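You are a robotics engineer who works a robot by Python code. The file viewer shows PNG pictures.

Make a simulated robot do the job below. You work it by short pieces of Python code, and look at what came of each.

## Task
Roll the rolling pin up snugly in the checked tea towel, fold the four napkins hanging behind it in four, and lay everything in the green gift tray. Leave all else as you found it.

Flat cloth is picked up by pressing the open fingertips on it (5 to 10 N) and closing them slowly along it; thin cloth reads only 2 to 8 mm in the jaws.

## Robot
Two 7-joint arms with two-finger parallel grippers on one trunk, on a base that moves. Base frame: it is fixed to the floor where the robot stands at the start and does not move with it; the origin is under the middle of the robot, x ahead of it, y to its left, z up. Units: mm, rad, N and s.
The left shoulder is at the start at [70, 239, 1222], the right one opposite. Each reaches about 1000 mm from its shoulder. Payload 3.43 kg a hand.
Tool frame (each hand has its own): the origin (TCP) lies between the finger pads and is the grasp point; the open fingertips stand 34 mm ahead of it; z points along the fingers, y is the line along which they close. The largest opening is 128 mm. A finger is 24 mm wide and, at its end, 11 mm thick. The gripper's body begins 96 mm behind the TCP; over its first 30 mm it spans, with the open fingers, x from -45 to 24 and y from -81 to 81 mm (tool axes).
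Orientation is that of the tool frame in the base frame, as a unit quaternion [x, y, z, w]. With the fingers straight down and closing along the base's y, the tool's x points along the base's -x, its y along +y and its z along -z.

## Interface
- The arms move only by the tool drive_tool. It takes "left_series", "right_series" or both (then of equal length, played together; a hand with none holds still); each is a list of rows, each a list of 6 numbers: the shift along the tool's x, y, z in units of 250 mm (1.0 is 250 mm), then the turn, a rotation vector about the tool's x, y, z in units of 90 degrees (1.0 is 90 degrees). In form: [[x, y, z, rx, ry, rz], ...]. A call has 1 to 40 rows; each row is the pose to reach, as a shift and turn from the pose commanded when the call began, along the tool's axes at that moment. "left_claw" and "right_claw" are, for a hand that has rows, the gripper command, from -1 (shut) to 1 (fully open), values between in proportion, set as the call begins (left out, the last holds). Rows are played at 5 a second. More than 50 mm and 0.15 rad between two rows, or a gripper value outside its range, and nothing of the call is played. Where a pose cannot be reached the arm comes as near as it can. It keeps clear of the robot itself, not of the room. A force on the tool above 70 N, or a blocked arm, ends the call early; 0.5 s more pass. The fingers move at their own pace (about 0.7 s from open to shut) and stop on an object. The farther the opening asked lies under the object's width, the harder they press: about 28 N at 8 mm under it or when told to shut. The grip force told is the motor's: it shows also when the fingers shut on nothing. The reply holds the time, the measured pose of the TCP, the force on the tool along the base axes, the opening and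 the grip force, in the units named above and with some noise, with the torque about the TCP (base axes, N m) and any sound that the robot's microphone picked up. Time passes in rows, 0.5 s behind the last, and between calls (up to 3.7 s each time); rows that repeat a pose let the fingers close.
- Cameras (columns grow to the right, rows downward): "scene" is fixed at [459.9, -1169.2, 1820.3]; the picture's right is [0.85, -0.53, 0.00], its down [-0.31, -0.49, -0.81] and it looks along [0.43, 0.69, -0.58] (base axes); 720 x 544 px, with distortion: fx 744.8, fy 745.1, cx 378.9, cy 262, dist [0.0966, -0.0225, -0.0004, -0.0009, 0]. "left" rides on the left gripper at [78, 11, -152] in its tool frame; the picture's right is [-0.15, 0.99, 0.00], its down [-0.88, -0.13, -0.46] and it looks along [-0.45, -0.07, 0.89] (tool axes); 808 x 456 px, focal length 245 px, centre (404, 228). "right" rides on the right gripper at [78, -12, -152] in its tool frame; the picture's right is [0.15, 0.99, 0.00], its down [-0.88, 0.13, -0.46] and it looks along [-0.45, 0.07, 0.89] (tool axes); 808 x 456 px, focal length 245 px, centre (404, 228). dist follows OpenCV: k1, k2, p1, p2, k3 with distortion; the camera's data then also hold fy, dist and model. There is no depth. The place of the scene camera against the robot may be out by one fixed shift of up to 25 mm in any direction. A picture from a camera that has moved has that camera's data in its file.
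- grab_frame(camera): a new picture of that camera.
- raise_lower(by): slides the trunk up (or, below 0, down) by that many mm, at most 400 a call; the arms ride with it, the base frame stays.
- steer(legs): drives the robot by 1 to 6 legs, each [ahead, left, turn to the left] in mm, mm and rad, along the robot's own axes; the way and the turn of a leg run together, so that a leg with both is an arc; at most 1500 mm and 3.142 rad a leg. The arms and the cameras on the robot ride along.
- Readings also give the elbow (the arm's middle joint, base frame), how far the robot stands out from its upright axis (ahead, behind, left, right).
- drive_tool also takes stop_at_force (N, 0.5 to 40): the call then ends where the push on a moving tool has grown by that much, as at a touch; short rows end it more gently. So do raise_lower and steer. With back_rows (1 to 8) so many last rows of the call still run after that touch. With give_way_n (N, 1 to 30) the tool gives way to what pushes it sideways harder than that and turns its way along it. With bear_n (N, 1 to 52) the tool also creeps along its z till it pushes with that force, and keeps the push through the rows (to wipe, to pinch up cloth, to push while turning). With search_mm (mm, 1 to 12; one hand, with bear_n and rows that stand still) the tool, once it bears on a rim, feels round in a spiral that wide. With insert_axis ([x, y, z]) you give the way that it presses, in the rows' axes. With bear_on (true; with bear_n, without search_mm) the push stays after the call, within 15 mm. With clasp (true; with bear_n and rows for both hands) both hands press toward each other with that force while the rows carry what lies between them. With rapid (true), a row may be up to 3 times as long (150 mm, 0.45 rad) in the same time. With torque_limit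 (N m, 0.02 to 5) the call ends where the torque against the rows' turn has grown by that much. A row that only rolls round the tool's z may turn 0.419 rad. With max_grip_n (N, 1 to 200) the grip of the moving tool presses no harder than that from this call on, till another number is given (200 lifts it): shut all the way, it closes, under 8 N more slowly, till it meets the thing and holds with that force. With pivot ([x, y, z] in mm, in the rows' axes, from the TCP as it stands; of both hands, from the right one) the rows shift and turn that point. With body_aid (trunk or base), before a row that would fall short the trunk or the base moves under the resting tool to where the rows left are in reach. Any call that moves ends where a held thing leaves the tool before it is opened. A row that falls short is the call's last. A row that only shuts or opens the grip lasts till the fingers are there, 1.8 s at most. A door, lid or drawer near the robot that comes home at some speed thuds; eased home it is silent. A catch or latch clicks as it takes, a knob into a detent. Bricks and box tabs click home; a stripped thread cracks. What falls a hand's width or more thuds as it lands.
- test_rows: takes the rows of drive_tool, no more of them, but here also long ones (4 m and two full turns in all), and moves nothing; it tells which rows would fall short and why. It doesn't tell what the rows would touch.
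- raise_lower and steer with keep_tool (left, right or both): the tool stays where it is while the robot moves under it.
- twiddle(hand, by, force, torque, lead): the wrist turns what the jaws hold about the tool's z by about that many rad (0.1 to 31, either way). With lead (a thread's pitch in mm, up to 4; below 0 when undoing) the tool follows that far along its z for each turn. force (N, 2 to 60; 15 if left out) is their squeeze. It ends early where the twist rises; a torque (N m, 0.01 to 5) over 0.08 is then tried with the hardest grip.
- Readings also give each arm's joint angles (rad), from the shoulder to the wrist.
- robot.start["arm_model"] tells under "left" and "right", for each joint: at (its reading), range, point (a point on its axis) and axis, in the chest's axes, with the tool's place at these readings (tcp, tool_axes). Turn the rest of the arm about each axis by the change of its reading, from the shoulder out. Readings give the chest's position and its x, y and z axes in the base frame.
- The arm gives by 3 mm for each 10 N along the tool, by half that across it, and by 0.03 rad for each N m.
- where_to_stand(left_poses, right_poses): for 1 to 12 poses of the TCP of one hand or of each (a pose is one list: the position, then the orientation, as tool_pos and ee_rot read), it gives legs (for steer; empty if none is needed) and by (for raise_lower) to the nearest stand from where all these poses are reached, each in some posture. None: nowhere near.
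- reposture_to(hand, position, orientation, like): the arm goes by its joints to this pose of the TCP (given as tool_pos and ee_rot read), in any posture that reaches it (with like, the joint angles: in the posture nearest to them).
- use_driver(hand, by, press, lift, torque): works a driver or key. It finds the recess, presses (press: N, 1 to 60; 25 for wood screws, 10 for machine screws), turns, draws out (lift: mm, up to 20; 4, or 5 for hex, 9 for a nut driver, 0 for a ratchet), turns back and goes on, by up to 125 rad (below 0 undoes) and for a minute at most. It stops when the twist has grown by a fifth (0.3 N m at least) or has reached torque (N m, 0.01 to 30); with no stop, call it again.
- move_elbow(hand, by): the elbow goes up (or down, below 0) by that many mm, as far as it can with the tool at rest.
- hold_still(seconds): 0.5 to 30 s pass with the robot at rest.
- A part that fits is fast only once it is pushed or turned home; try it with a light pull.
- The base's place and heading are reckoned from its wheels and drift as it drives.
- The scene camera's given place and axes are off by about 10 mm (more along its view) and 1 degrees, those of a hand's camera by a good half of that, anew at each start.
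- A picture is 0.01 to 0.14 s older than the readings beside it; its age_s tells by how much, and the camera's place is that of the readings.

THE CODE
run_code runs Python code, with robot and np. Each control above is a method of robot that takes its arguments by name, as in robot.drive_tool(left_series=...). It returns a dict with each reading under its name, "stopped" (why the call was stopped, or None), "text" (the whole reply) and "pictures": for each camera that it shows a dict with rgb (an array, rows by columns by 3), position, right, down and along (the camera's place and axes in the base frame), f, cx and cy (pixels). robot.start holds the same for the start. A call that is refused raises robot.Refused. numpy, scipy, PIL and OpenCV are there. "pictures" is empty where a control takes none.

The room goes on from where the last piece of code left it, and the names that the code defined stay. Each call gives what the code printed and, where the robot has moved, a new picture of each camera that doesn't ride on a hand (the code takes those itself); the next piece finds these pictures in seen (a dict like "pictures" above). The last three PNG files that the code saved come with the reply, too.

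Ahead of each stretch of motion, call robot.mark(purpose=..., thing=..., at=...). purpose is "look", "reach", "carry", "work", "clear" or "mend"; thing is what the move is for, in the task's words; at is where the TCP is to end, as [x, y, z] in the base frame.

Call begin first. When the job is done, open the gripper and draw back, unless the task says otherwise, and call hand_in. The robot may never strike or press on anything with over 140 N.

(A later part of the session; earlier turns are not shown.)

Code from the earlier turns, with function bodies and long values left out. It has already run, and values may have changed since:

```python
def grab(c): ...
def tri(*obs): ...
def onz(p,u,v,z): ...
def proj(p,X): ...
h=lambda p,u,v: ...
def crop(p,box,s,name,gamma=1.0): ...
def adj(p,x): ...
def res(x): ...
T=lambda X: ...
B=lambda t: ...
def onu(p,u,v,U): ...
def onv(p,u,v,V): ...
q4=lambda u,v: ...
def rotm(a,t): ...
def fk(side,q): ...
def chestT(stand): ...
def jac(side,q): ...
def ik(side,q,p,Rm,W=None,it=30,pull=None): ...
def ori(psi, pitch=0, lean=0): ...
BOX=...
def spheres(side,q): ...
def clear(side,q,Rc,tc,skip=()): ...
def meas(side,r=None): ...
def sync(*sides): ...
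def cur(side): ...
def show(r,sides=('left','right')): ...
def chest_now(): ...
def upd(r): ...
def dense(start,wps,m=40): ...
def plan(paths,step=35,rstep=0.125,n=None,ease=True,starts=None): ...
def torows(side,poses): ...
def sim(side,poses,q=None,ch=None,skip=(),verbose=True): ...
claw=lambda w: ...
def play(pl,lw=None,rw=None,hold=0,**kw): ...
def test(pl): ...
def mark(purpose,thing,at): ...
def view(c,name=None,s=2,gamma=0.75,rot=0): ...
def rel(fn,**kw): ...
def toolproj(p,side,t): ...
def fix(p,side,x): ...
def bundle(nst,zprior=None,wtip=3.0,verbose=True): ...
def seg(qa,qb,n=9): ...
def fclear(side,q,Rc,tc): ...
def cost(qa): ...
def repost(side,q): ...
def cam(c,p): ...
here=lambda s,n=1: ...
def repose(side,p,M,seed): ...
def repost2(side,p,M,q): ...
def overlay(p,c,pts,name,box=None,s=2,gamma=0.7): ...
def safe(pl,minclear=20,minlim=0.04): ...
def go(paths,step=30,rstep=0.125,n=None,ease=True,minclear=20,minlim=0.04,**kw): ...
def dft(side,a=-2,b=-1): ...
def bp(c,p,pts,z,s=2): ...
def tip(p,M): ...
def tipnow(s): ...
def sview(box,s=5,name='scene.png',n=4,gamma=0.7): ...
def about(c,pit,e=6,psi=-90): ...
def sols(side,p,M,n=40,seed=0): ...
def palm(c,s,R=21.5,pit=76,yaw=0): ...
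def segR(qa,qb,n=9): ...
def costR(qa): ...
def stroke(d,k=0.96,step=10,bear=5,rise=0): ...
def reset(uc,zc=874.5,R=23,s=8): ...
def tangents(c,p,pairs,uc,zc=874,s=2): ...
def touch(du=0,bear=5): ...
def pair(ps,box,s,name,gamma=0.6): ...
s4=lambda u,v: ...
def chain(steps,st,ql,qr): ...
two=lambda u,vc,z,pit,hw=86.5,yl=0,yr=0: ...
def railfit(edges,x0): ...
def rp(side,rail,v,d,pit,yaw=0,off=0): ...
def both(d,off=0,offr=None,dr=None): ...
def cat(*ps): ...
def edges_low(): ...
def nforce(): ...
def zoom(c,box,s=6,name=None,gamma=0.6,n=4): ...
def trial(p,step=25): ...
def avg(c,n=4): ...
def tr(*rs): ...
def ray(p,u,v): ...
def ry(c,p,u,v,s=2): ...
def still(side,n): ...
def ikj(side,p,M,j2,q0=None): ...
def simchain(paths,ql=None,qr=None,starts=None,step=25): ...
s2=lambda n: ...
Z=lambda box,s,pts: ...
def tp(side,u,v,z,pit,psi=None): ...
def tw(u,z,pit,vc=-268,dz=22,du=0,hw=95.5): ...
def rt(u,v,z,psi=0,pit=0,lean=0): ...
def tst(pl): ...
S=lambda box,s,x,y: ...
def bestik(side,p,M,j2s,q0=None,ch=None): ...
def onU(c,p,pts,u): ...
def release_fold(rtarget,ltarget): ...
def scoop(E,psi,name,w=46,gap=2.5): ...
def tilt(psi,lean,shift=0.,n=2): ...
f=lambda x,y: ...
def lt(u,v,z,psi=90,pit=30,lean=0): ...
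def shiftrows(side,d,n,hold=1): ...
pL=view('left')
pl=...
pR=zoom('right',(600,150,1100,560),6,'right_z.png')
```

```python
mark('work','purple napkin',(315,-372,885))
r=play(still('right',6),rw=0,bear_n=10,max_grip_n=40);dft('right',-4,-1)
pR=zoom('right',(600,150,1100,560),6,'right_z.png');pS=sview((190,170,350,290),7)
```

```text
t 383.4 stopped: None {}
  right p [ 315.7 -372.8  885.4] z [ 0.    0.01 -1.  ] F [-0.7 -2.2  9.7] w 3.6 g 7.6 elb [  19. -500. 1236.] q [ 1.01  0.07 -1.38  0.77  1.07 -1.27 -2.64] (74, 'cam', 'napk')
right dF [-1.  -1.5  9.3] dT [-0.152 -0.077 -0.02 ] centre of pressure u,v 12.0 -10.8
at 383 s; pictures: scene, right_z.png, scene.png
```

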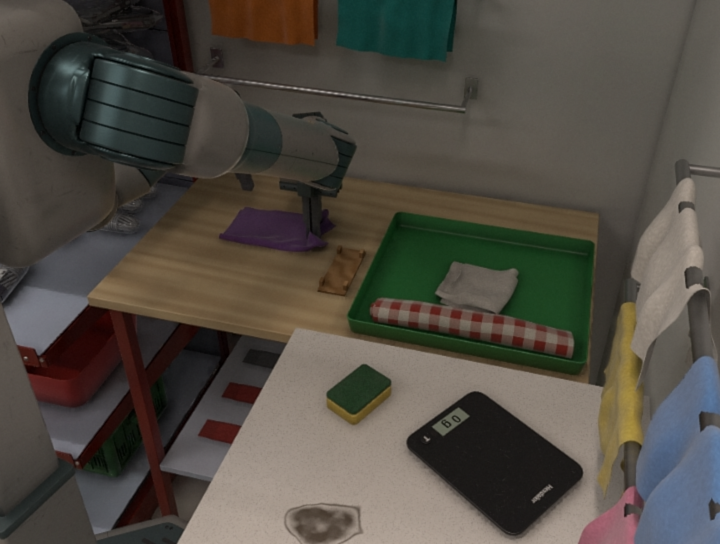

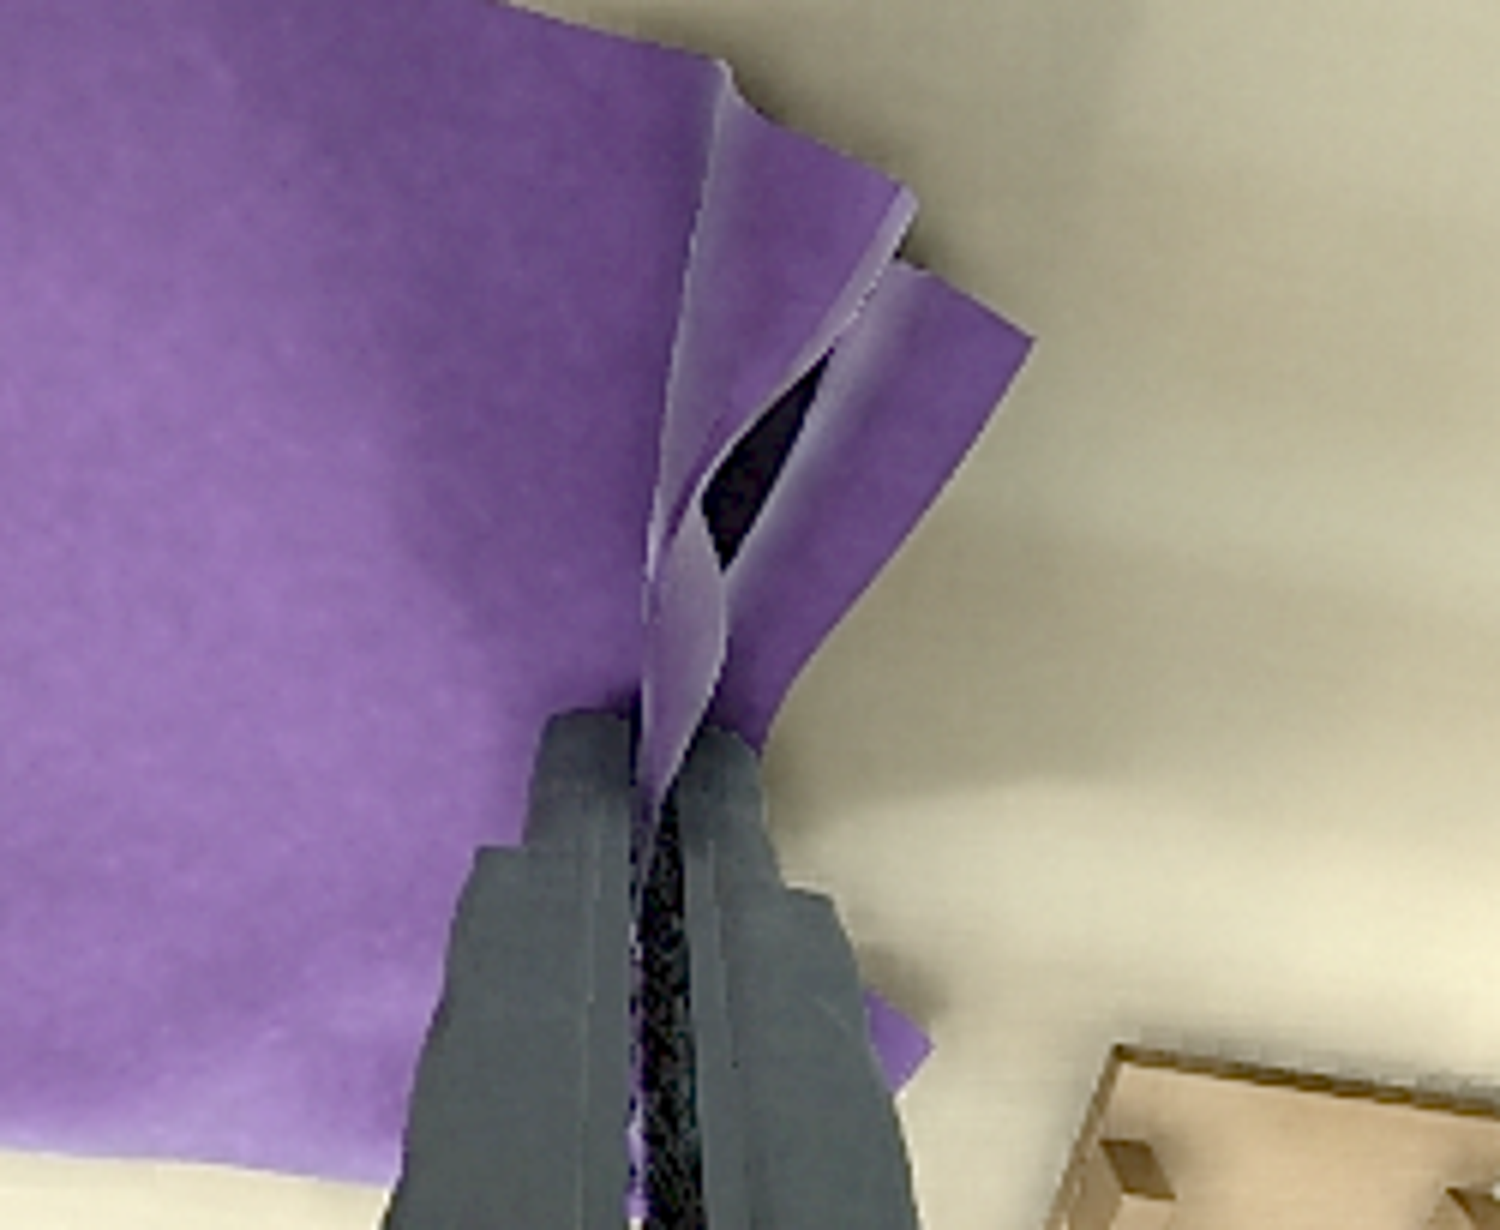

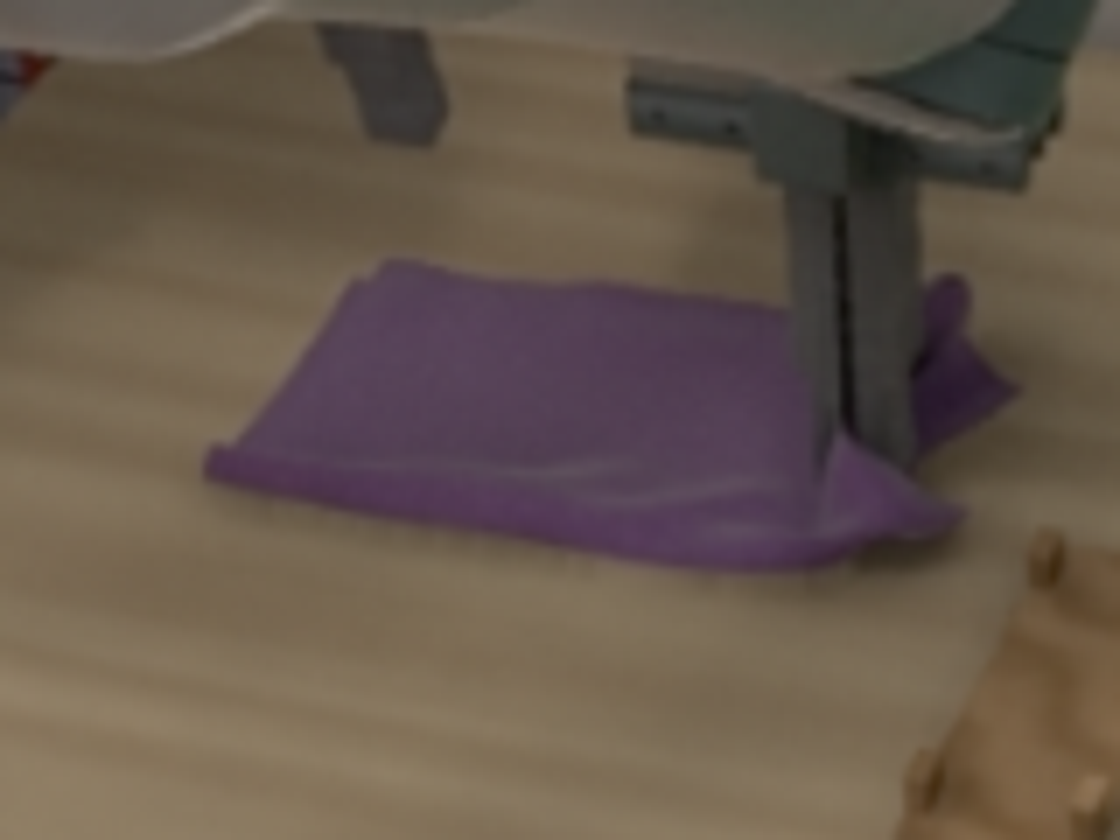

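```python
print({k:v for k,v in BOX.items()})
for pit in (10,16,22):
    W=[rt(316,-374,900,0,0,0),rt(318,-400,975,0,4,-6),rt(318,-520,1005,0,pit*0.6,-16),rt(318,-680,1005,0,pit*0.9,-26),rt(318,-850,985,0,pit,-33),
       rt(330,-800,945,0,pit,-35),rt(335,-760,905,0,pit,-38),rt(335,-728,876,0,pit,-40)]
    pl=plan({'right':W},step=32);print(pit,len(pl['right']),safe(pl,0,0))
```

```text
{'shA': ([-5, 45, 1080], [620, 1200, 1125]), 'brA': ([150, 45, 1020], [620, 60, 1125]), 'shB': ([-5, 45, 1400], [620, 1200, 1700]), 'brB': ([200, 45, 1340], [620, 60, 1400]), 'pile': ([200, 105, 1120], [620, 1200, 1400]), 'low': ([-125, 45, 0], [620, 1200, 800]), 'lowst': ([100, 80, 0], [620, 1200, 920]), 'post': ([560, 5, 0], [630, 60, 2000]), 'counter': ([-2000, -1030, 0], [-41, -469, 911]), 'table': ([0, -1000, 820], [613, 0, 858]), 'wall': ([625, -1100, 0], [700, 1200, 2500]), 'rwall': ([-2000, -1200, 1000], [0, -900, 2000]), 'glass': ([-620, -990, 900], [-470, -850, 1200]), 'napk': ([490, -690, 975], [625, -10, 1370]), 'tray': ([25, -995, 858], [420, -545, 900])}
 sim right 24 q [ 1.06  0.21 -1.62  0.53  0.64 -1.15 -2.57] elb [   6. -561. 1248.] err 0.0 lim 0.22 (26, 'body', 'tray')
10 24 True
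 sim right 24 q [ 1.04  0.3  -1.61  0.71  0.54 -1.16 -2.41] elb [ -12. -595. 1244.] err 0.0 lim 0.35 (22, 'body', 'tray')
16 24 True
 sim right 24 q [ 1.01  0.36 -1.59  0.83  0.43 -1.15 -2.27] elb [ -28. -616. 1239.] err 0.0 lim 0.36 (18, 'body', 'tray')
22 24 True
at 383 s; pictures: scene
```

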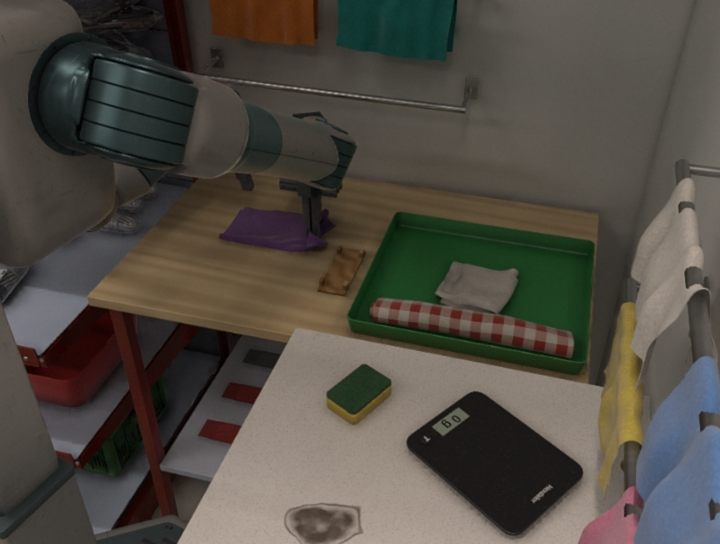

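```python
mark('carry','purple napkin',(308,-760,1065))
pl=plan({'right':[rt(316,-374,900,0,0,0),rt(316,-392,975,0,3,-6),rt(314,-440,1025,0,5,-12)]},step=24);pl['right']=[cur('right')]*2+pl['right']
if safe(pl): play(pl,rw=0,max_grip_n=24)
pR=view('right');pS=sview((220,140,400,290),6);pL=view('left')
```

```text
sim right 11 q [ 1.21  0.27 -1.41  1.28  1.01 -1.61 -2.37] elb [  26. -592. 1315.] err 0.0 lim 0.33 (113, 'body', 'table')
t 386.4 stopped: None {}
  right p [ 309.9 -432.2 1054.3] z [ 0.08 -0.21 -0.97] F [ 0.7 -0.3  0.1] w 2.5 g 28.5 elb [  23. -594. 1310.] q [ 1.2   0.28 -1.4   1.31  1.   -1.62 -2.36] (92, 'cam', 'napk')
at 386 s; pictures: scene, right.png, scene.png, left.png
```

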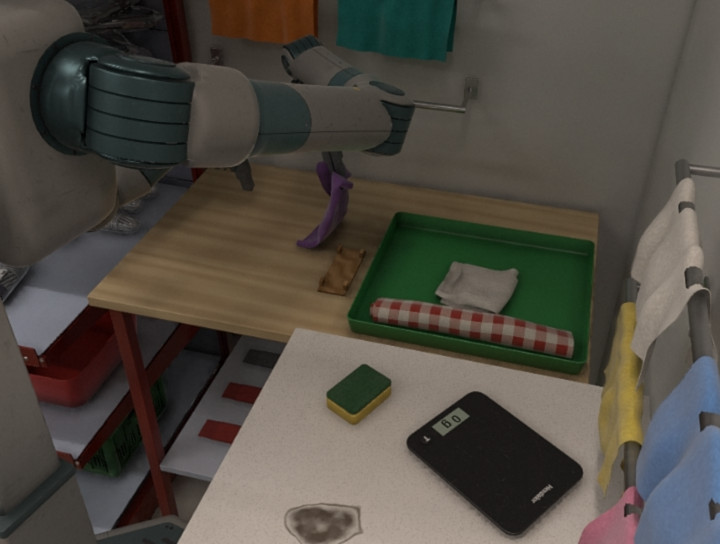

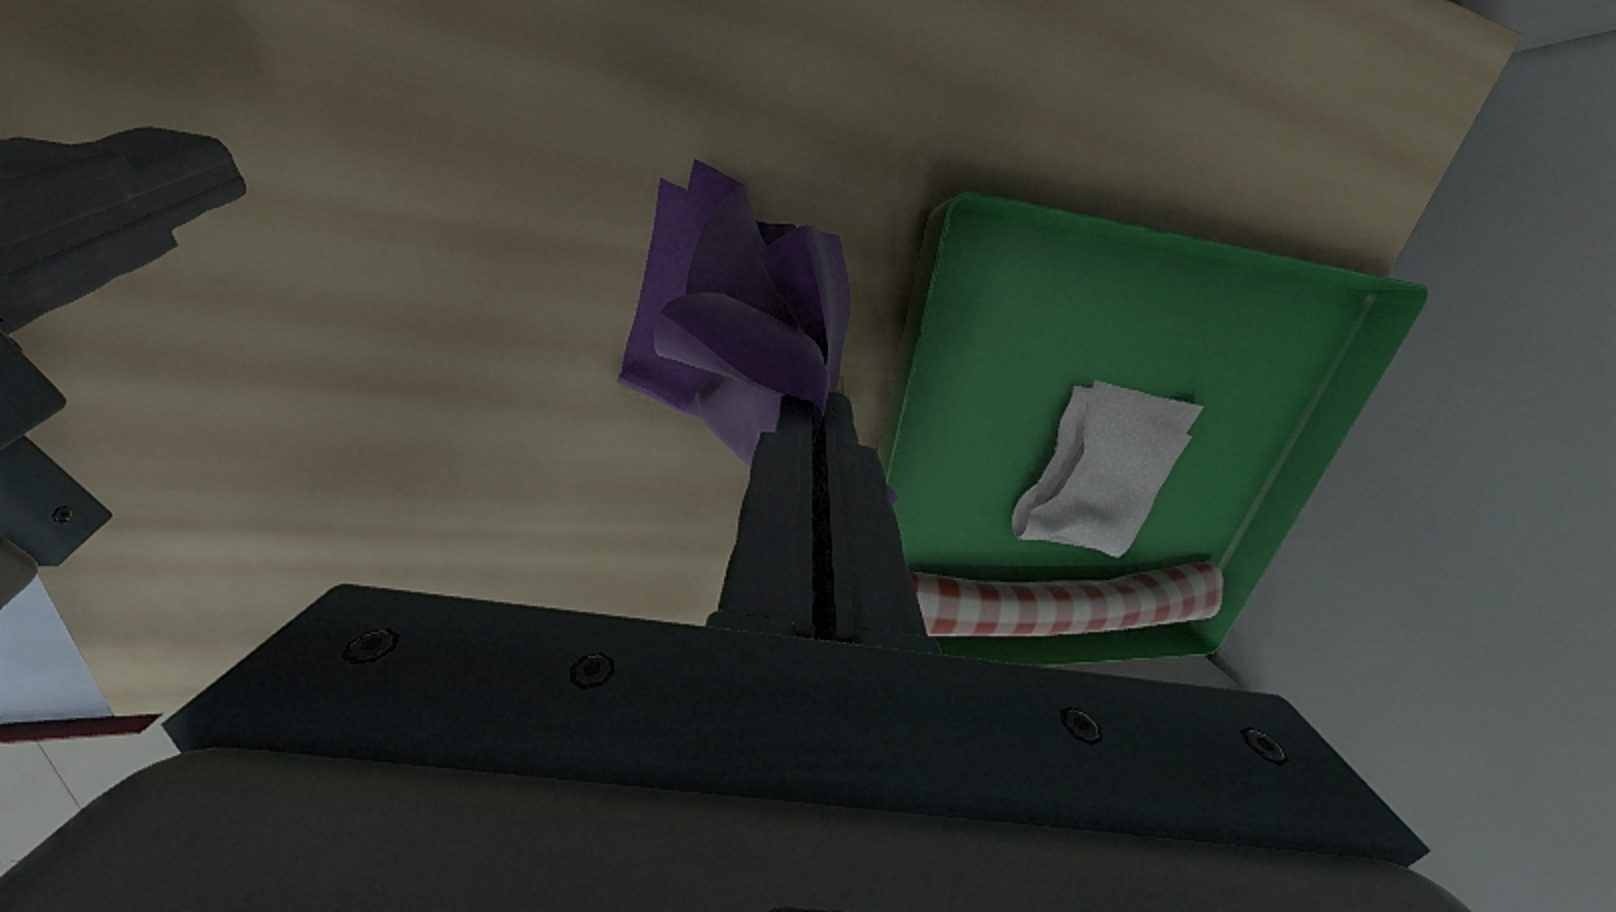

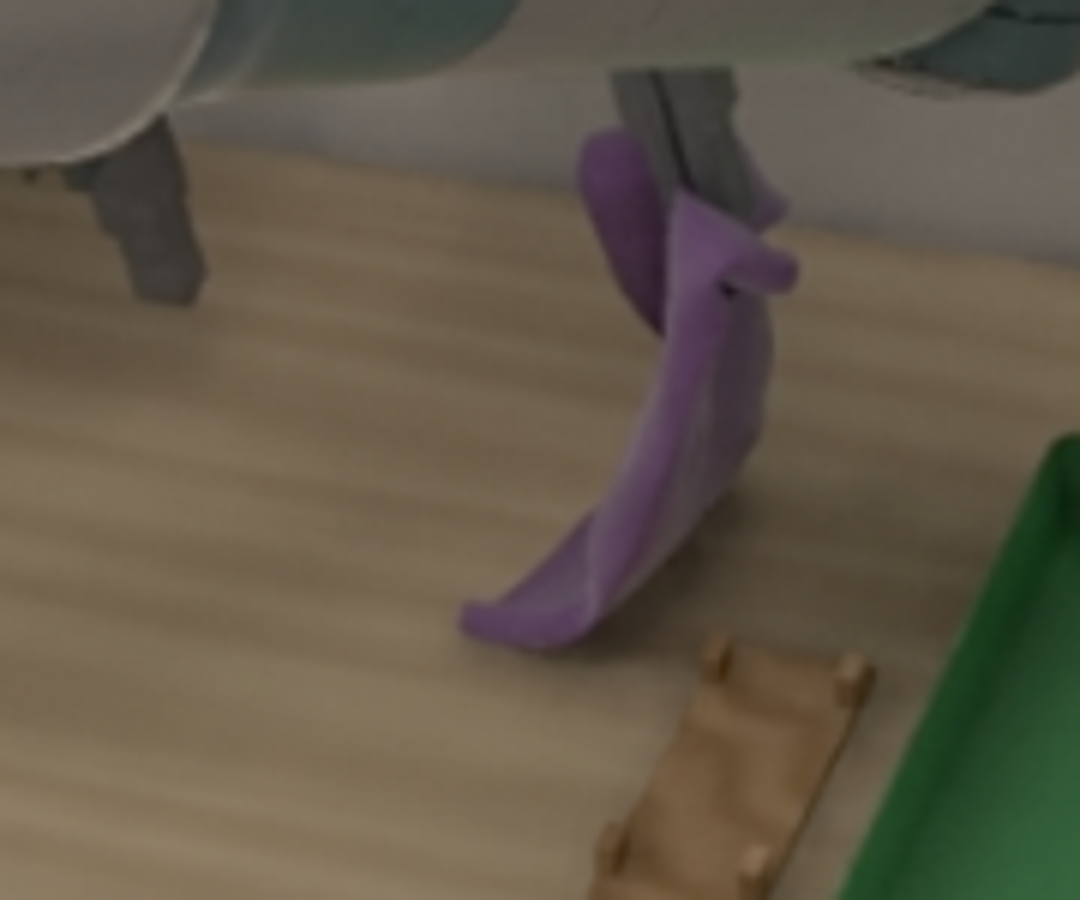

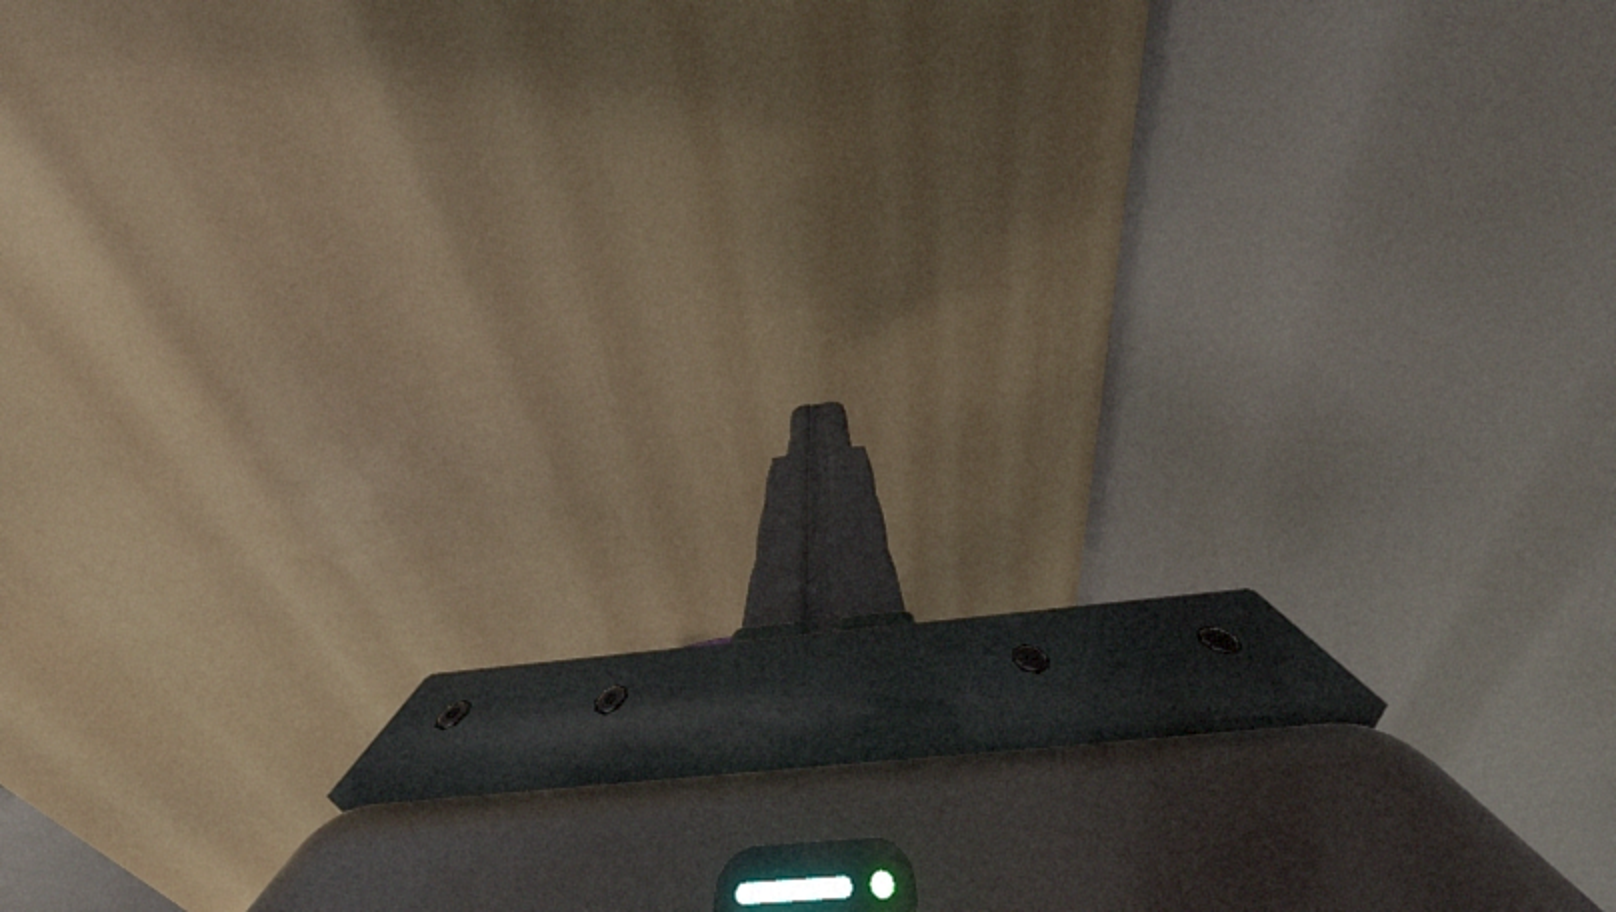

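```python
print('A,B,nl',bp('right',pR,[(660,179),(695,159)],852),bp('right',pR,[(618,380)],862))
print('white',bp('right',pR,[(1073,386),(1095,380),(1204,405),(1192,436),(1050,445),(1013,515),(1020,538),(1120,557)],862))
print('tray floor back edge',bp('right',pR,[(965,213),(1368,297)],857),'rim',bp('right',pR,[(965,192),(1426,288),(945,215),(890,480)],885))
pZ=zoom('right',(600,140,940,520),7,'right_z.png',gamma=0.45,n=8)
```

```text
A,B,nl [[ 400.8 -371.1  852. ]
 [ 414.5 -390.8  852. ]] [[ 278.6 -347.7  862. ]]
white [[ 302.5 -698.4  862. ]
 [ 309.1 -717.4  862. ]
 [ 296.4 -841.9  862. ]
 [ 266.7 -844.5  862. ]
 [ 250.1 -696.   862. ]
 [ 180.9 -682.8  862. ]
 [ 156.5 -698.6  862. ]
 [ 134.  -824.2  862. ]]
tray floor back edge [[ 412.  -569.8  857. ]
 [ 405.  -976.   857. ]] rim [[ 419.8 -551.9  885. ]
 [ 416.5 -987.1  885. ]
 [ 405.6 -542.1  885. ]
 [ 222.9 -544.6  885. ]]
at 386 s; pictures: right_z.png
```

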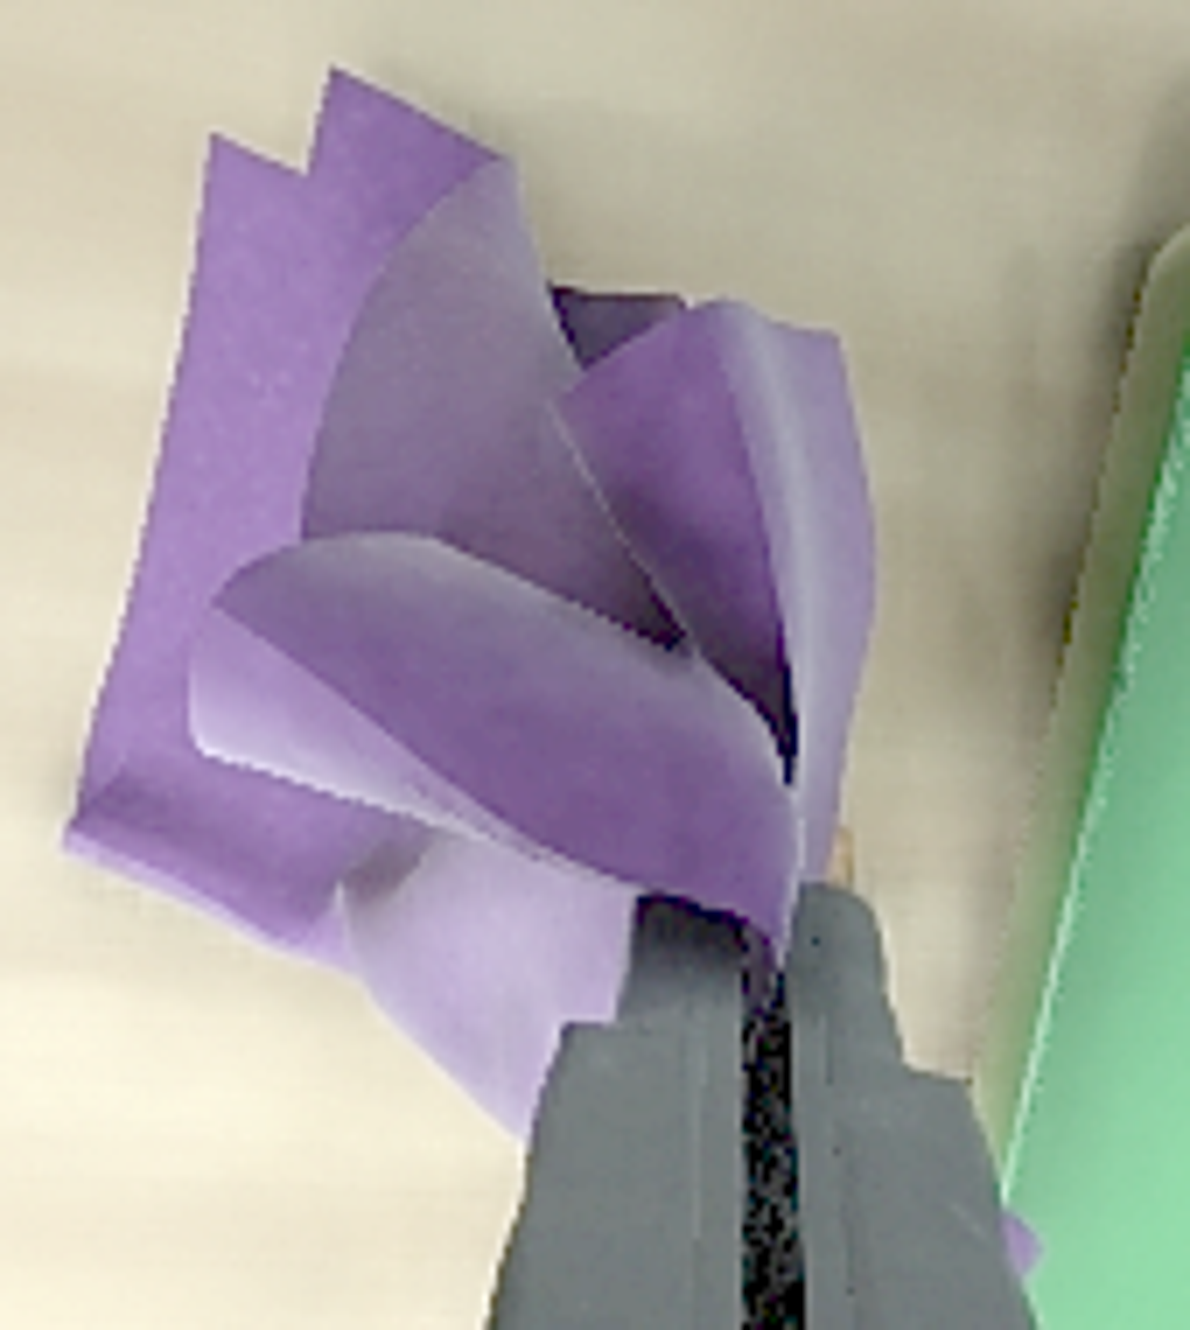

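```python
W=[rt(302,-500,1045,0,5,-15),rt(296,-620,1050,0,6,-20),rt(294,-720,1038,0,7,-24),rt(294,-775,1015,0,8,-27),rt(296,-822,980,0,8,-30)]
go({'right':W},step=26)
pR=view('right');pS=sview((360,150,600,330),5)
```

```text
sim right 17 q [ 1.17  0.61 -1.49  1.    0.81 -1.28 -2.76] elb [ -57. -712. 1318.] err 0.0 lim 0.24 (115, 'up', 'rwall')
t 391.0 stopped: None {}
  right p [ 290.4 -803.  1005. ] z [ 0.12 -0.5  -0.86] F [ 0.9  0.1 -0.5] w 2.5 g 28.1 elb [ -62. -716. 1317.] q [ 1.17  0.63 -1.49  1.04  0.8  -1.3  -2.73] (121, 'up', 'rwall')
at 391 s; pictures: scene, right.png, scene.png
```

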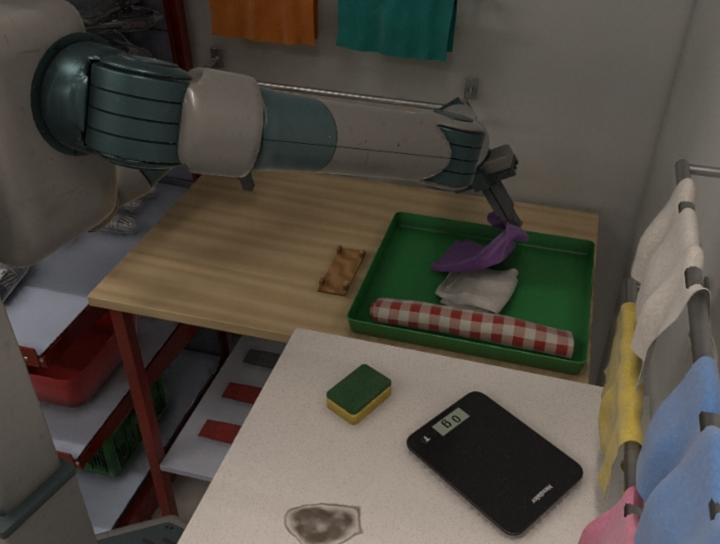

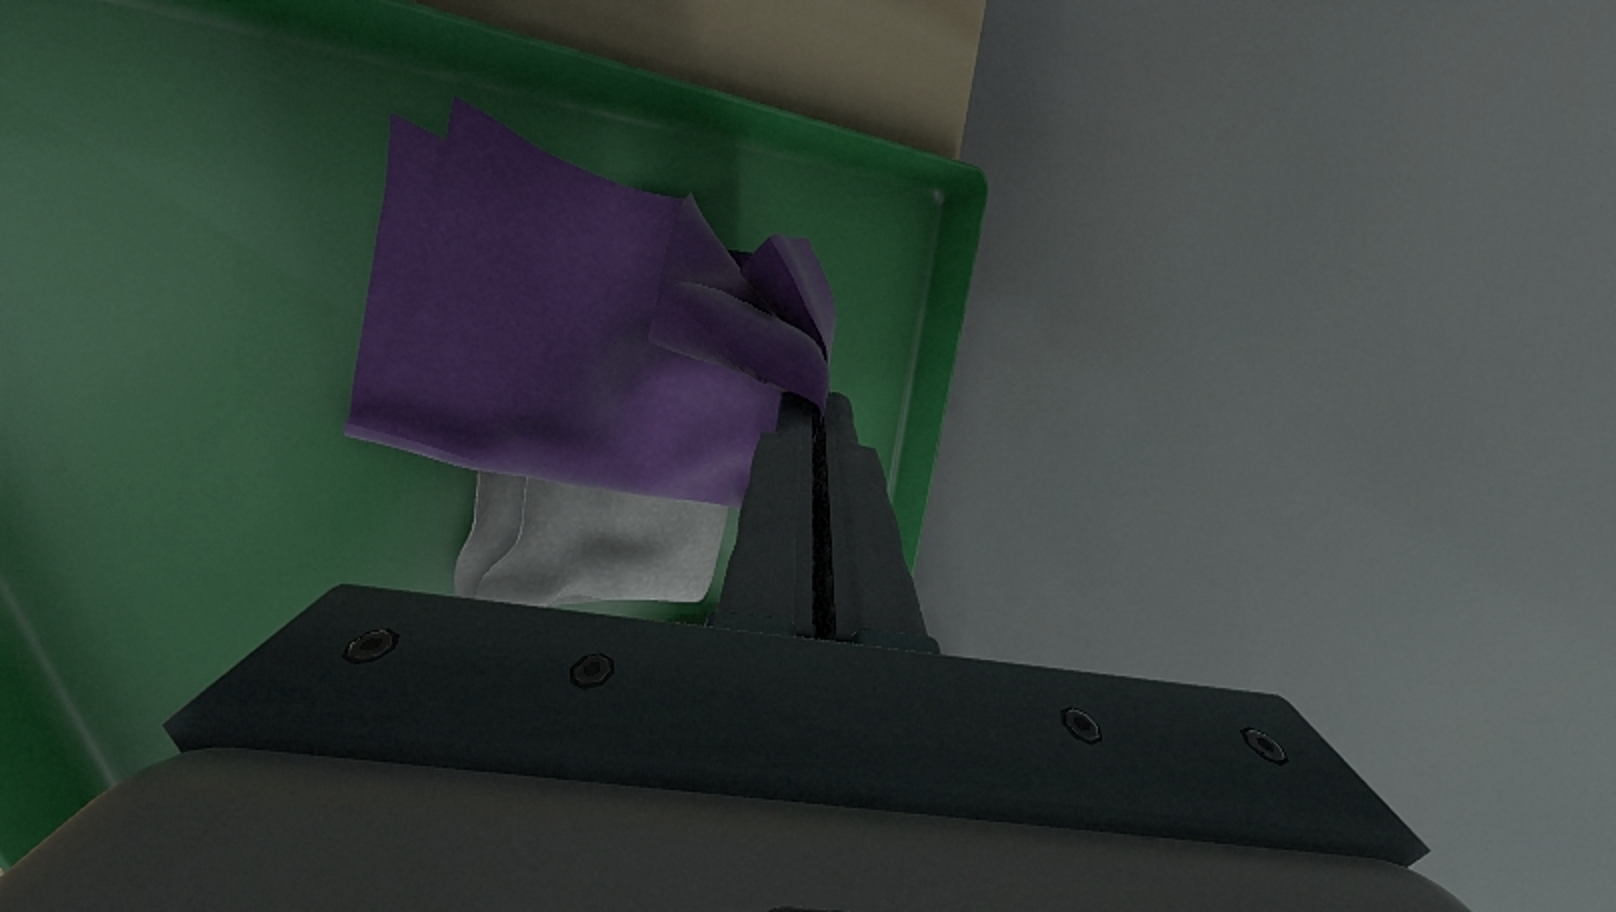

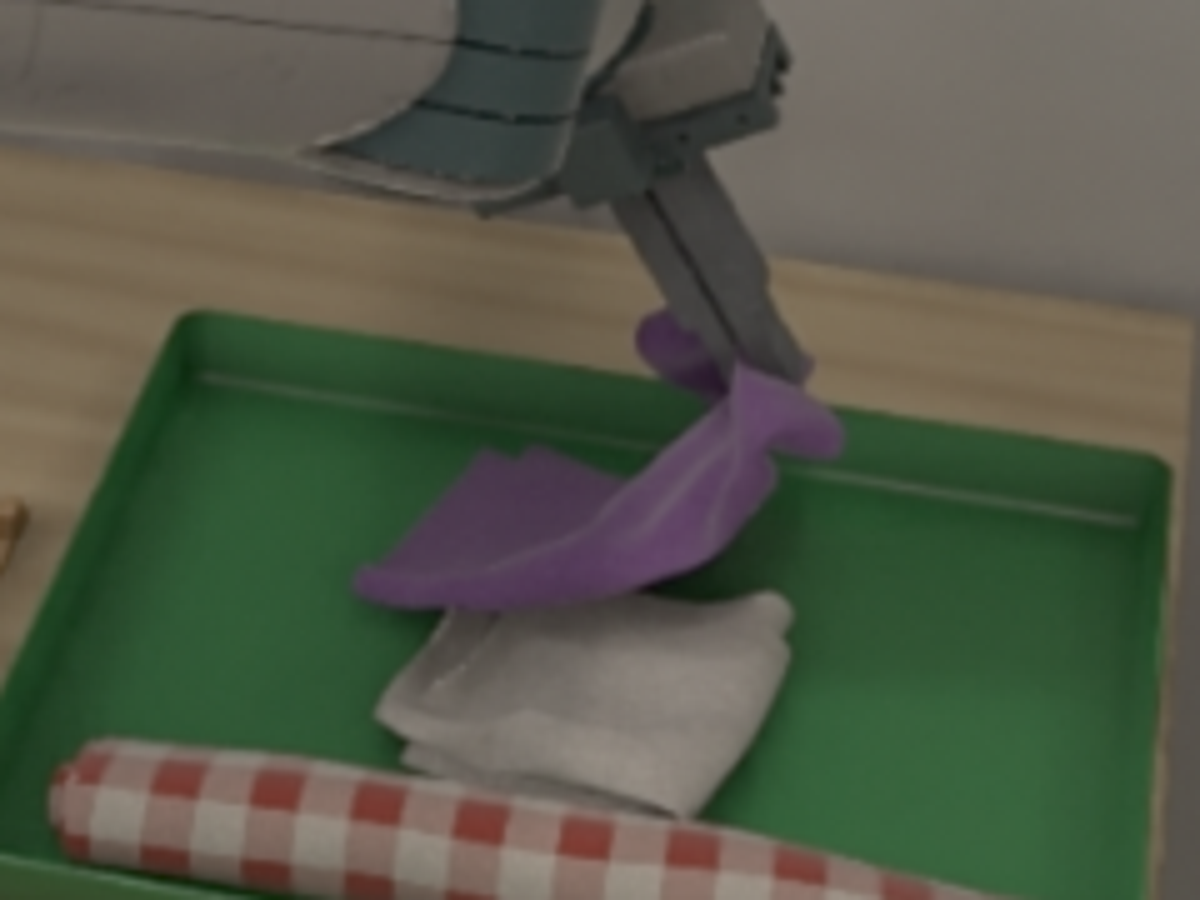

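```python
print('A,B',bp('right',pR,[(391,114),(455,97)],858),'nl',bp('right',pR,[(345,433)],872),'near side',bp('right',pR,[(480,470),(600,488)],875))
pZ=zoom('right',(600,160,900,520),7,'right_z.png',gamma=0.45,n=10);pS=sview((470,195,540,265),14,n=10,gamma=0.55)
```

```text
A,B [[ 390.8 -692.3  858. ]
 [ 401.  -713.7  858. ]] nl [[ 269.8 -659.8  872. ]] near side [[ 248.8 -703.8  875. ]
 [ 231.7 -755.2  875. ]]
at 391 s; pictures: right_z.png, scene.png
```

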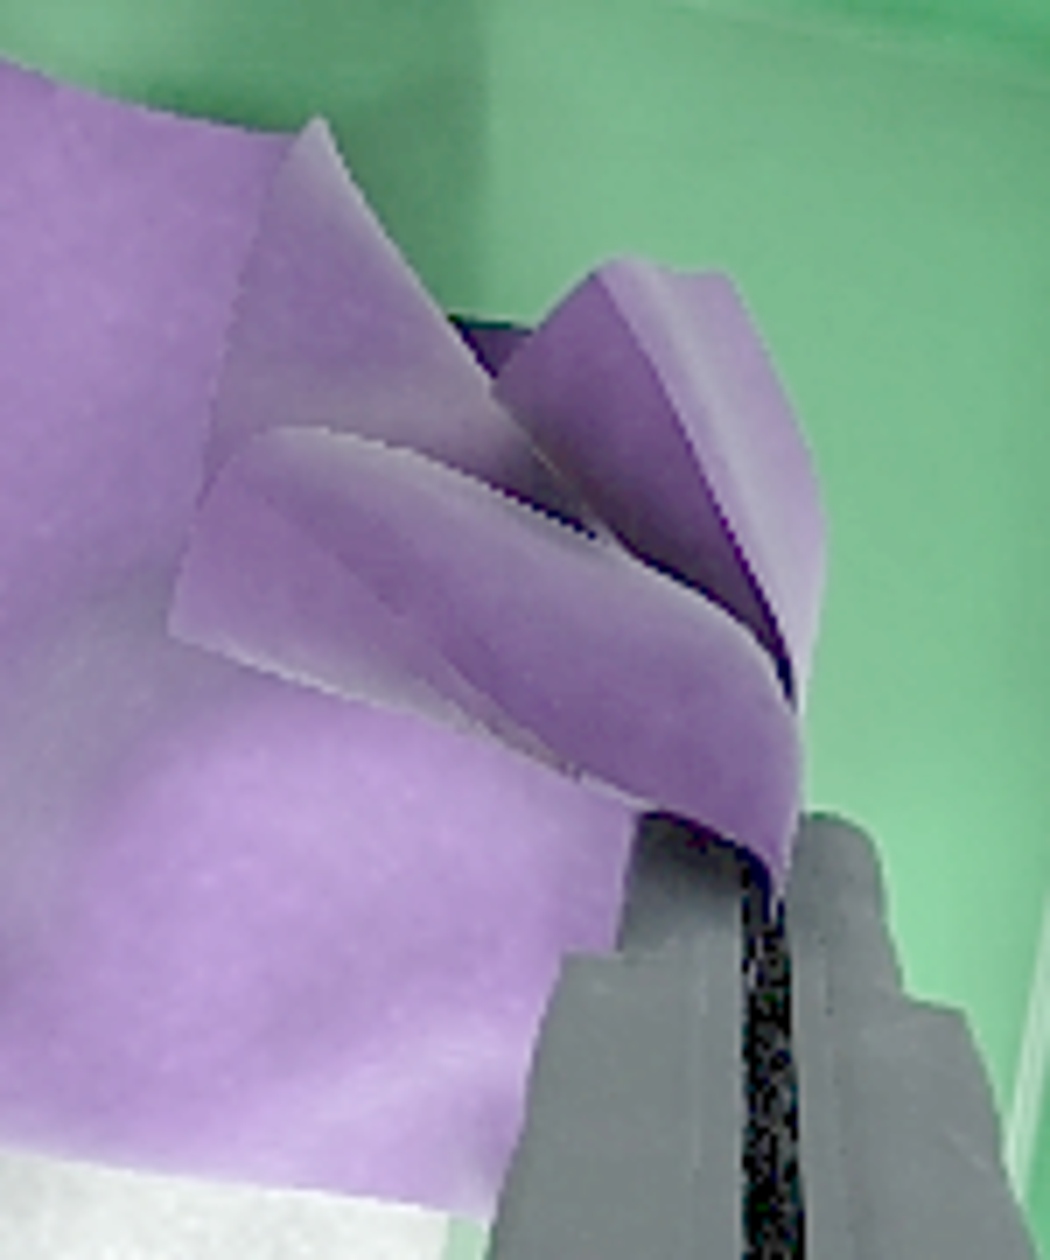

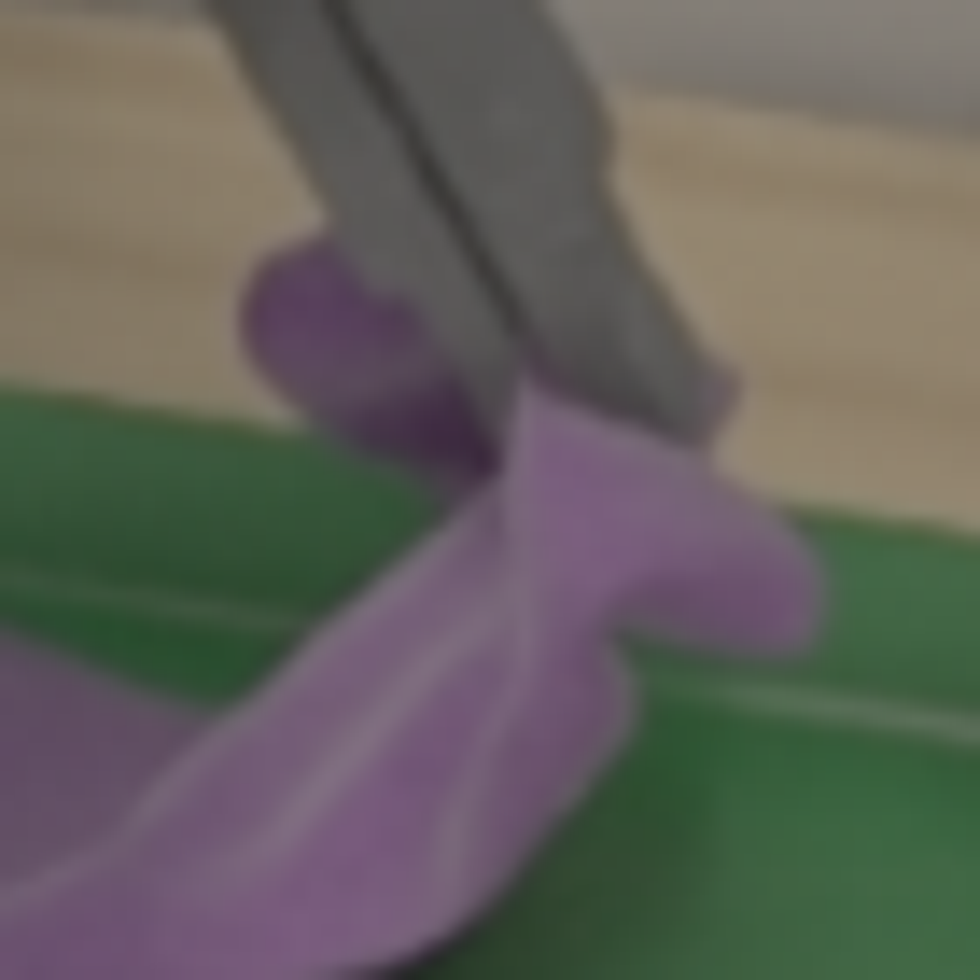

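```python
mark('work','purple napkin',(321,-675,905))
W=[rt(302,-790,968,-4,8,-33),rt(313,-745,940,-9,8,-37),rt(322,-708,905,-13,7,-40),rt(325,-697,882,-14,6,-40)]
go({'right':W},step=13,minclear=10)
pR=view('right');pS=sview((390,170,570,320),7)
```

```text
sim right 15 q [ 1.05  0.21 -1.55  0.62  0.59 -1.29 -2.35] elb [   7. -561. 1246.] err 0.0 lim 0.27 (34, 'body', 'tray')
t 395.5 stopped: None {}
  right p [ 321.1 -674.   903.9] z [ 0.07 -0.64 -0.76] F [ 1.2 -0.6 -0.5] w 2.5 g 28.6 elb [   4. -567. 1246.] q [ 1.05  0.23 -1.57  0.66  0.6  -1.31 -2.32] (33, 'body', 'tray')
at 396 s; pictures: scene, right.png, scene.png
```

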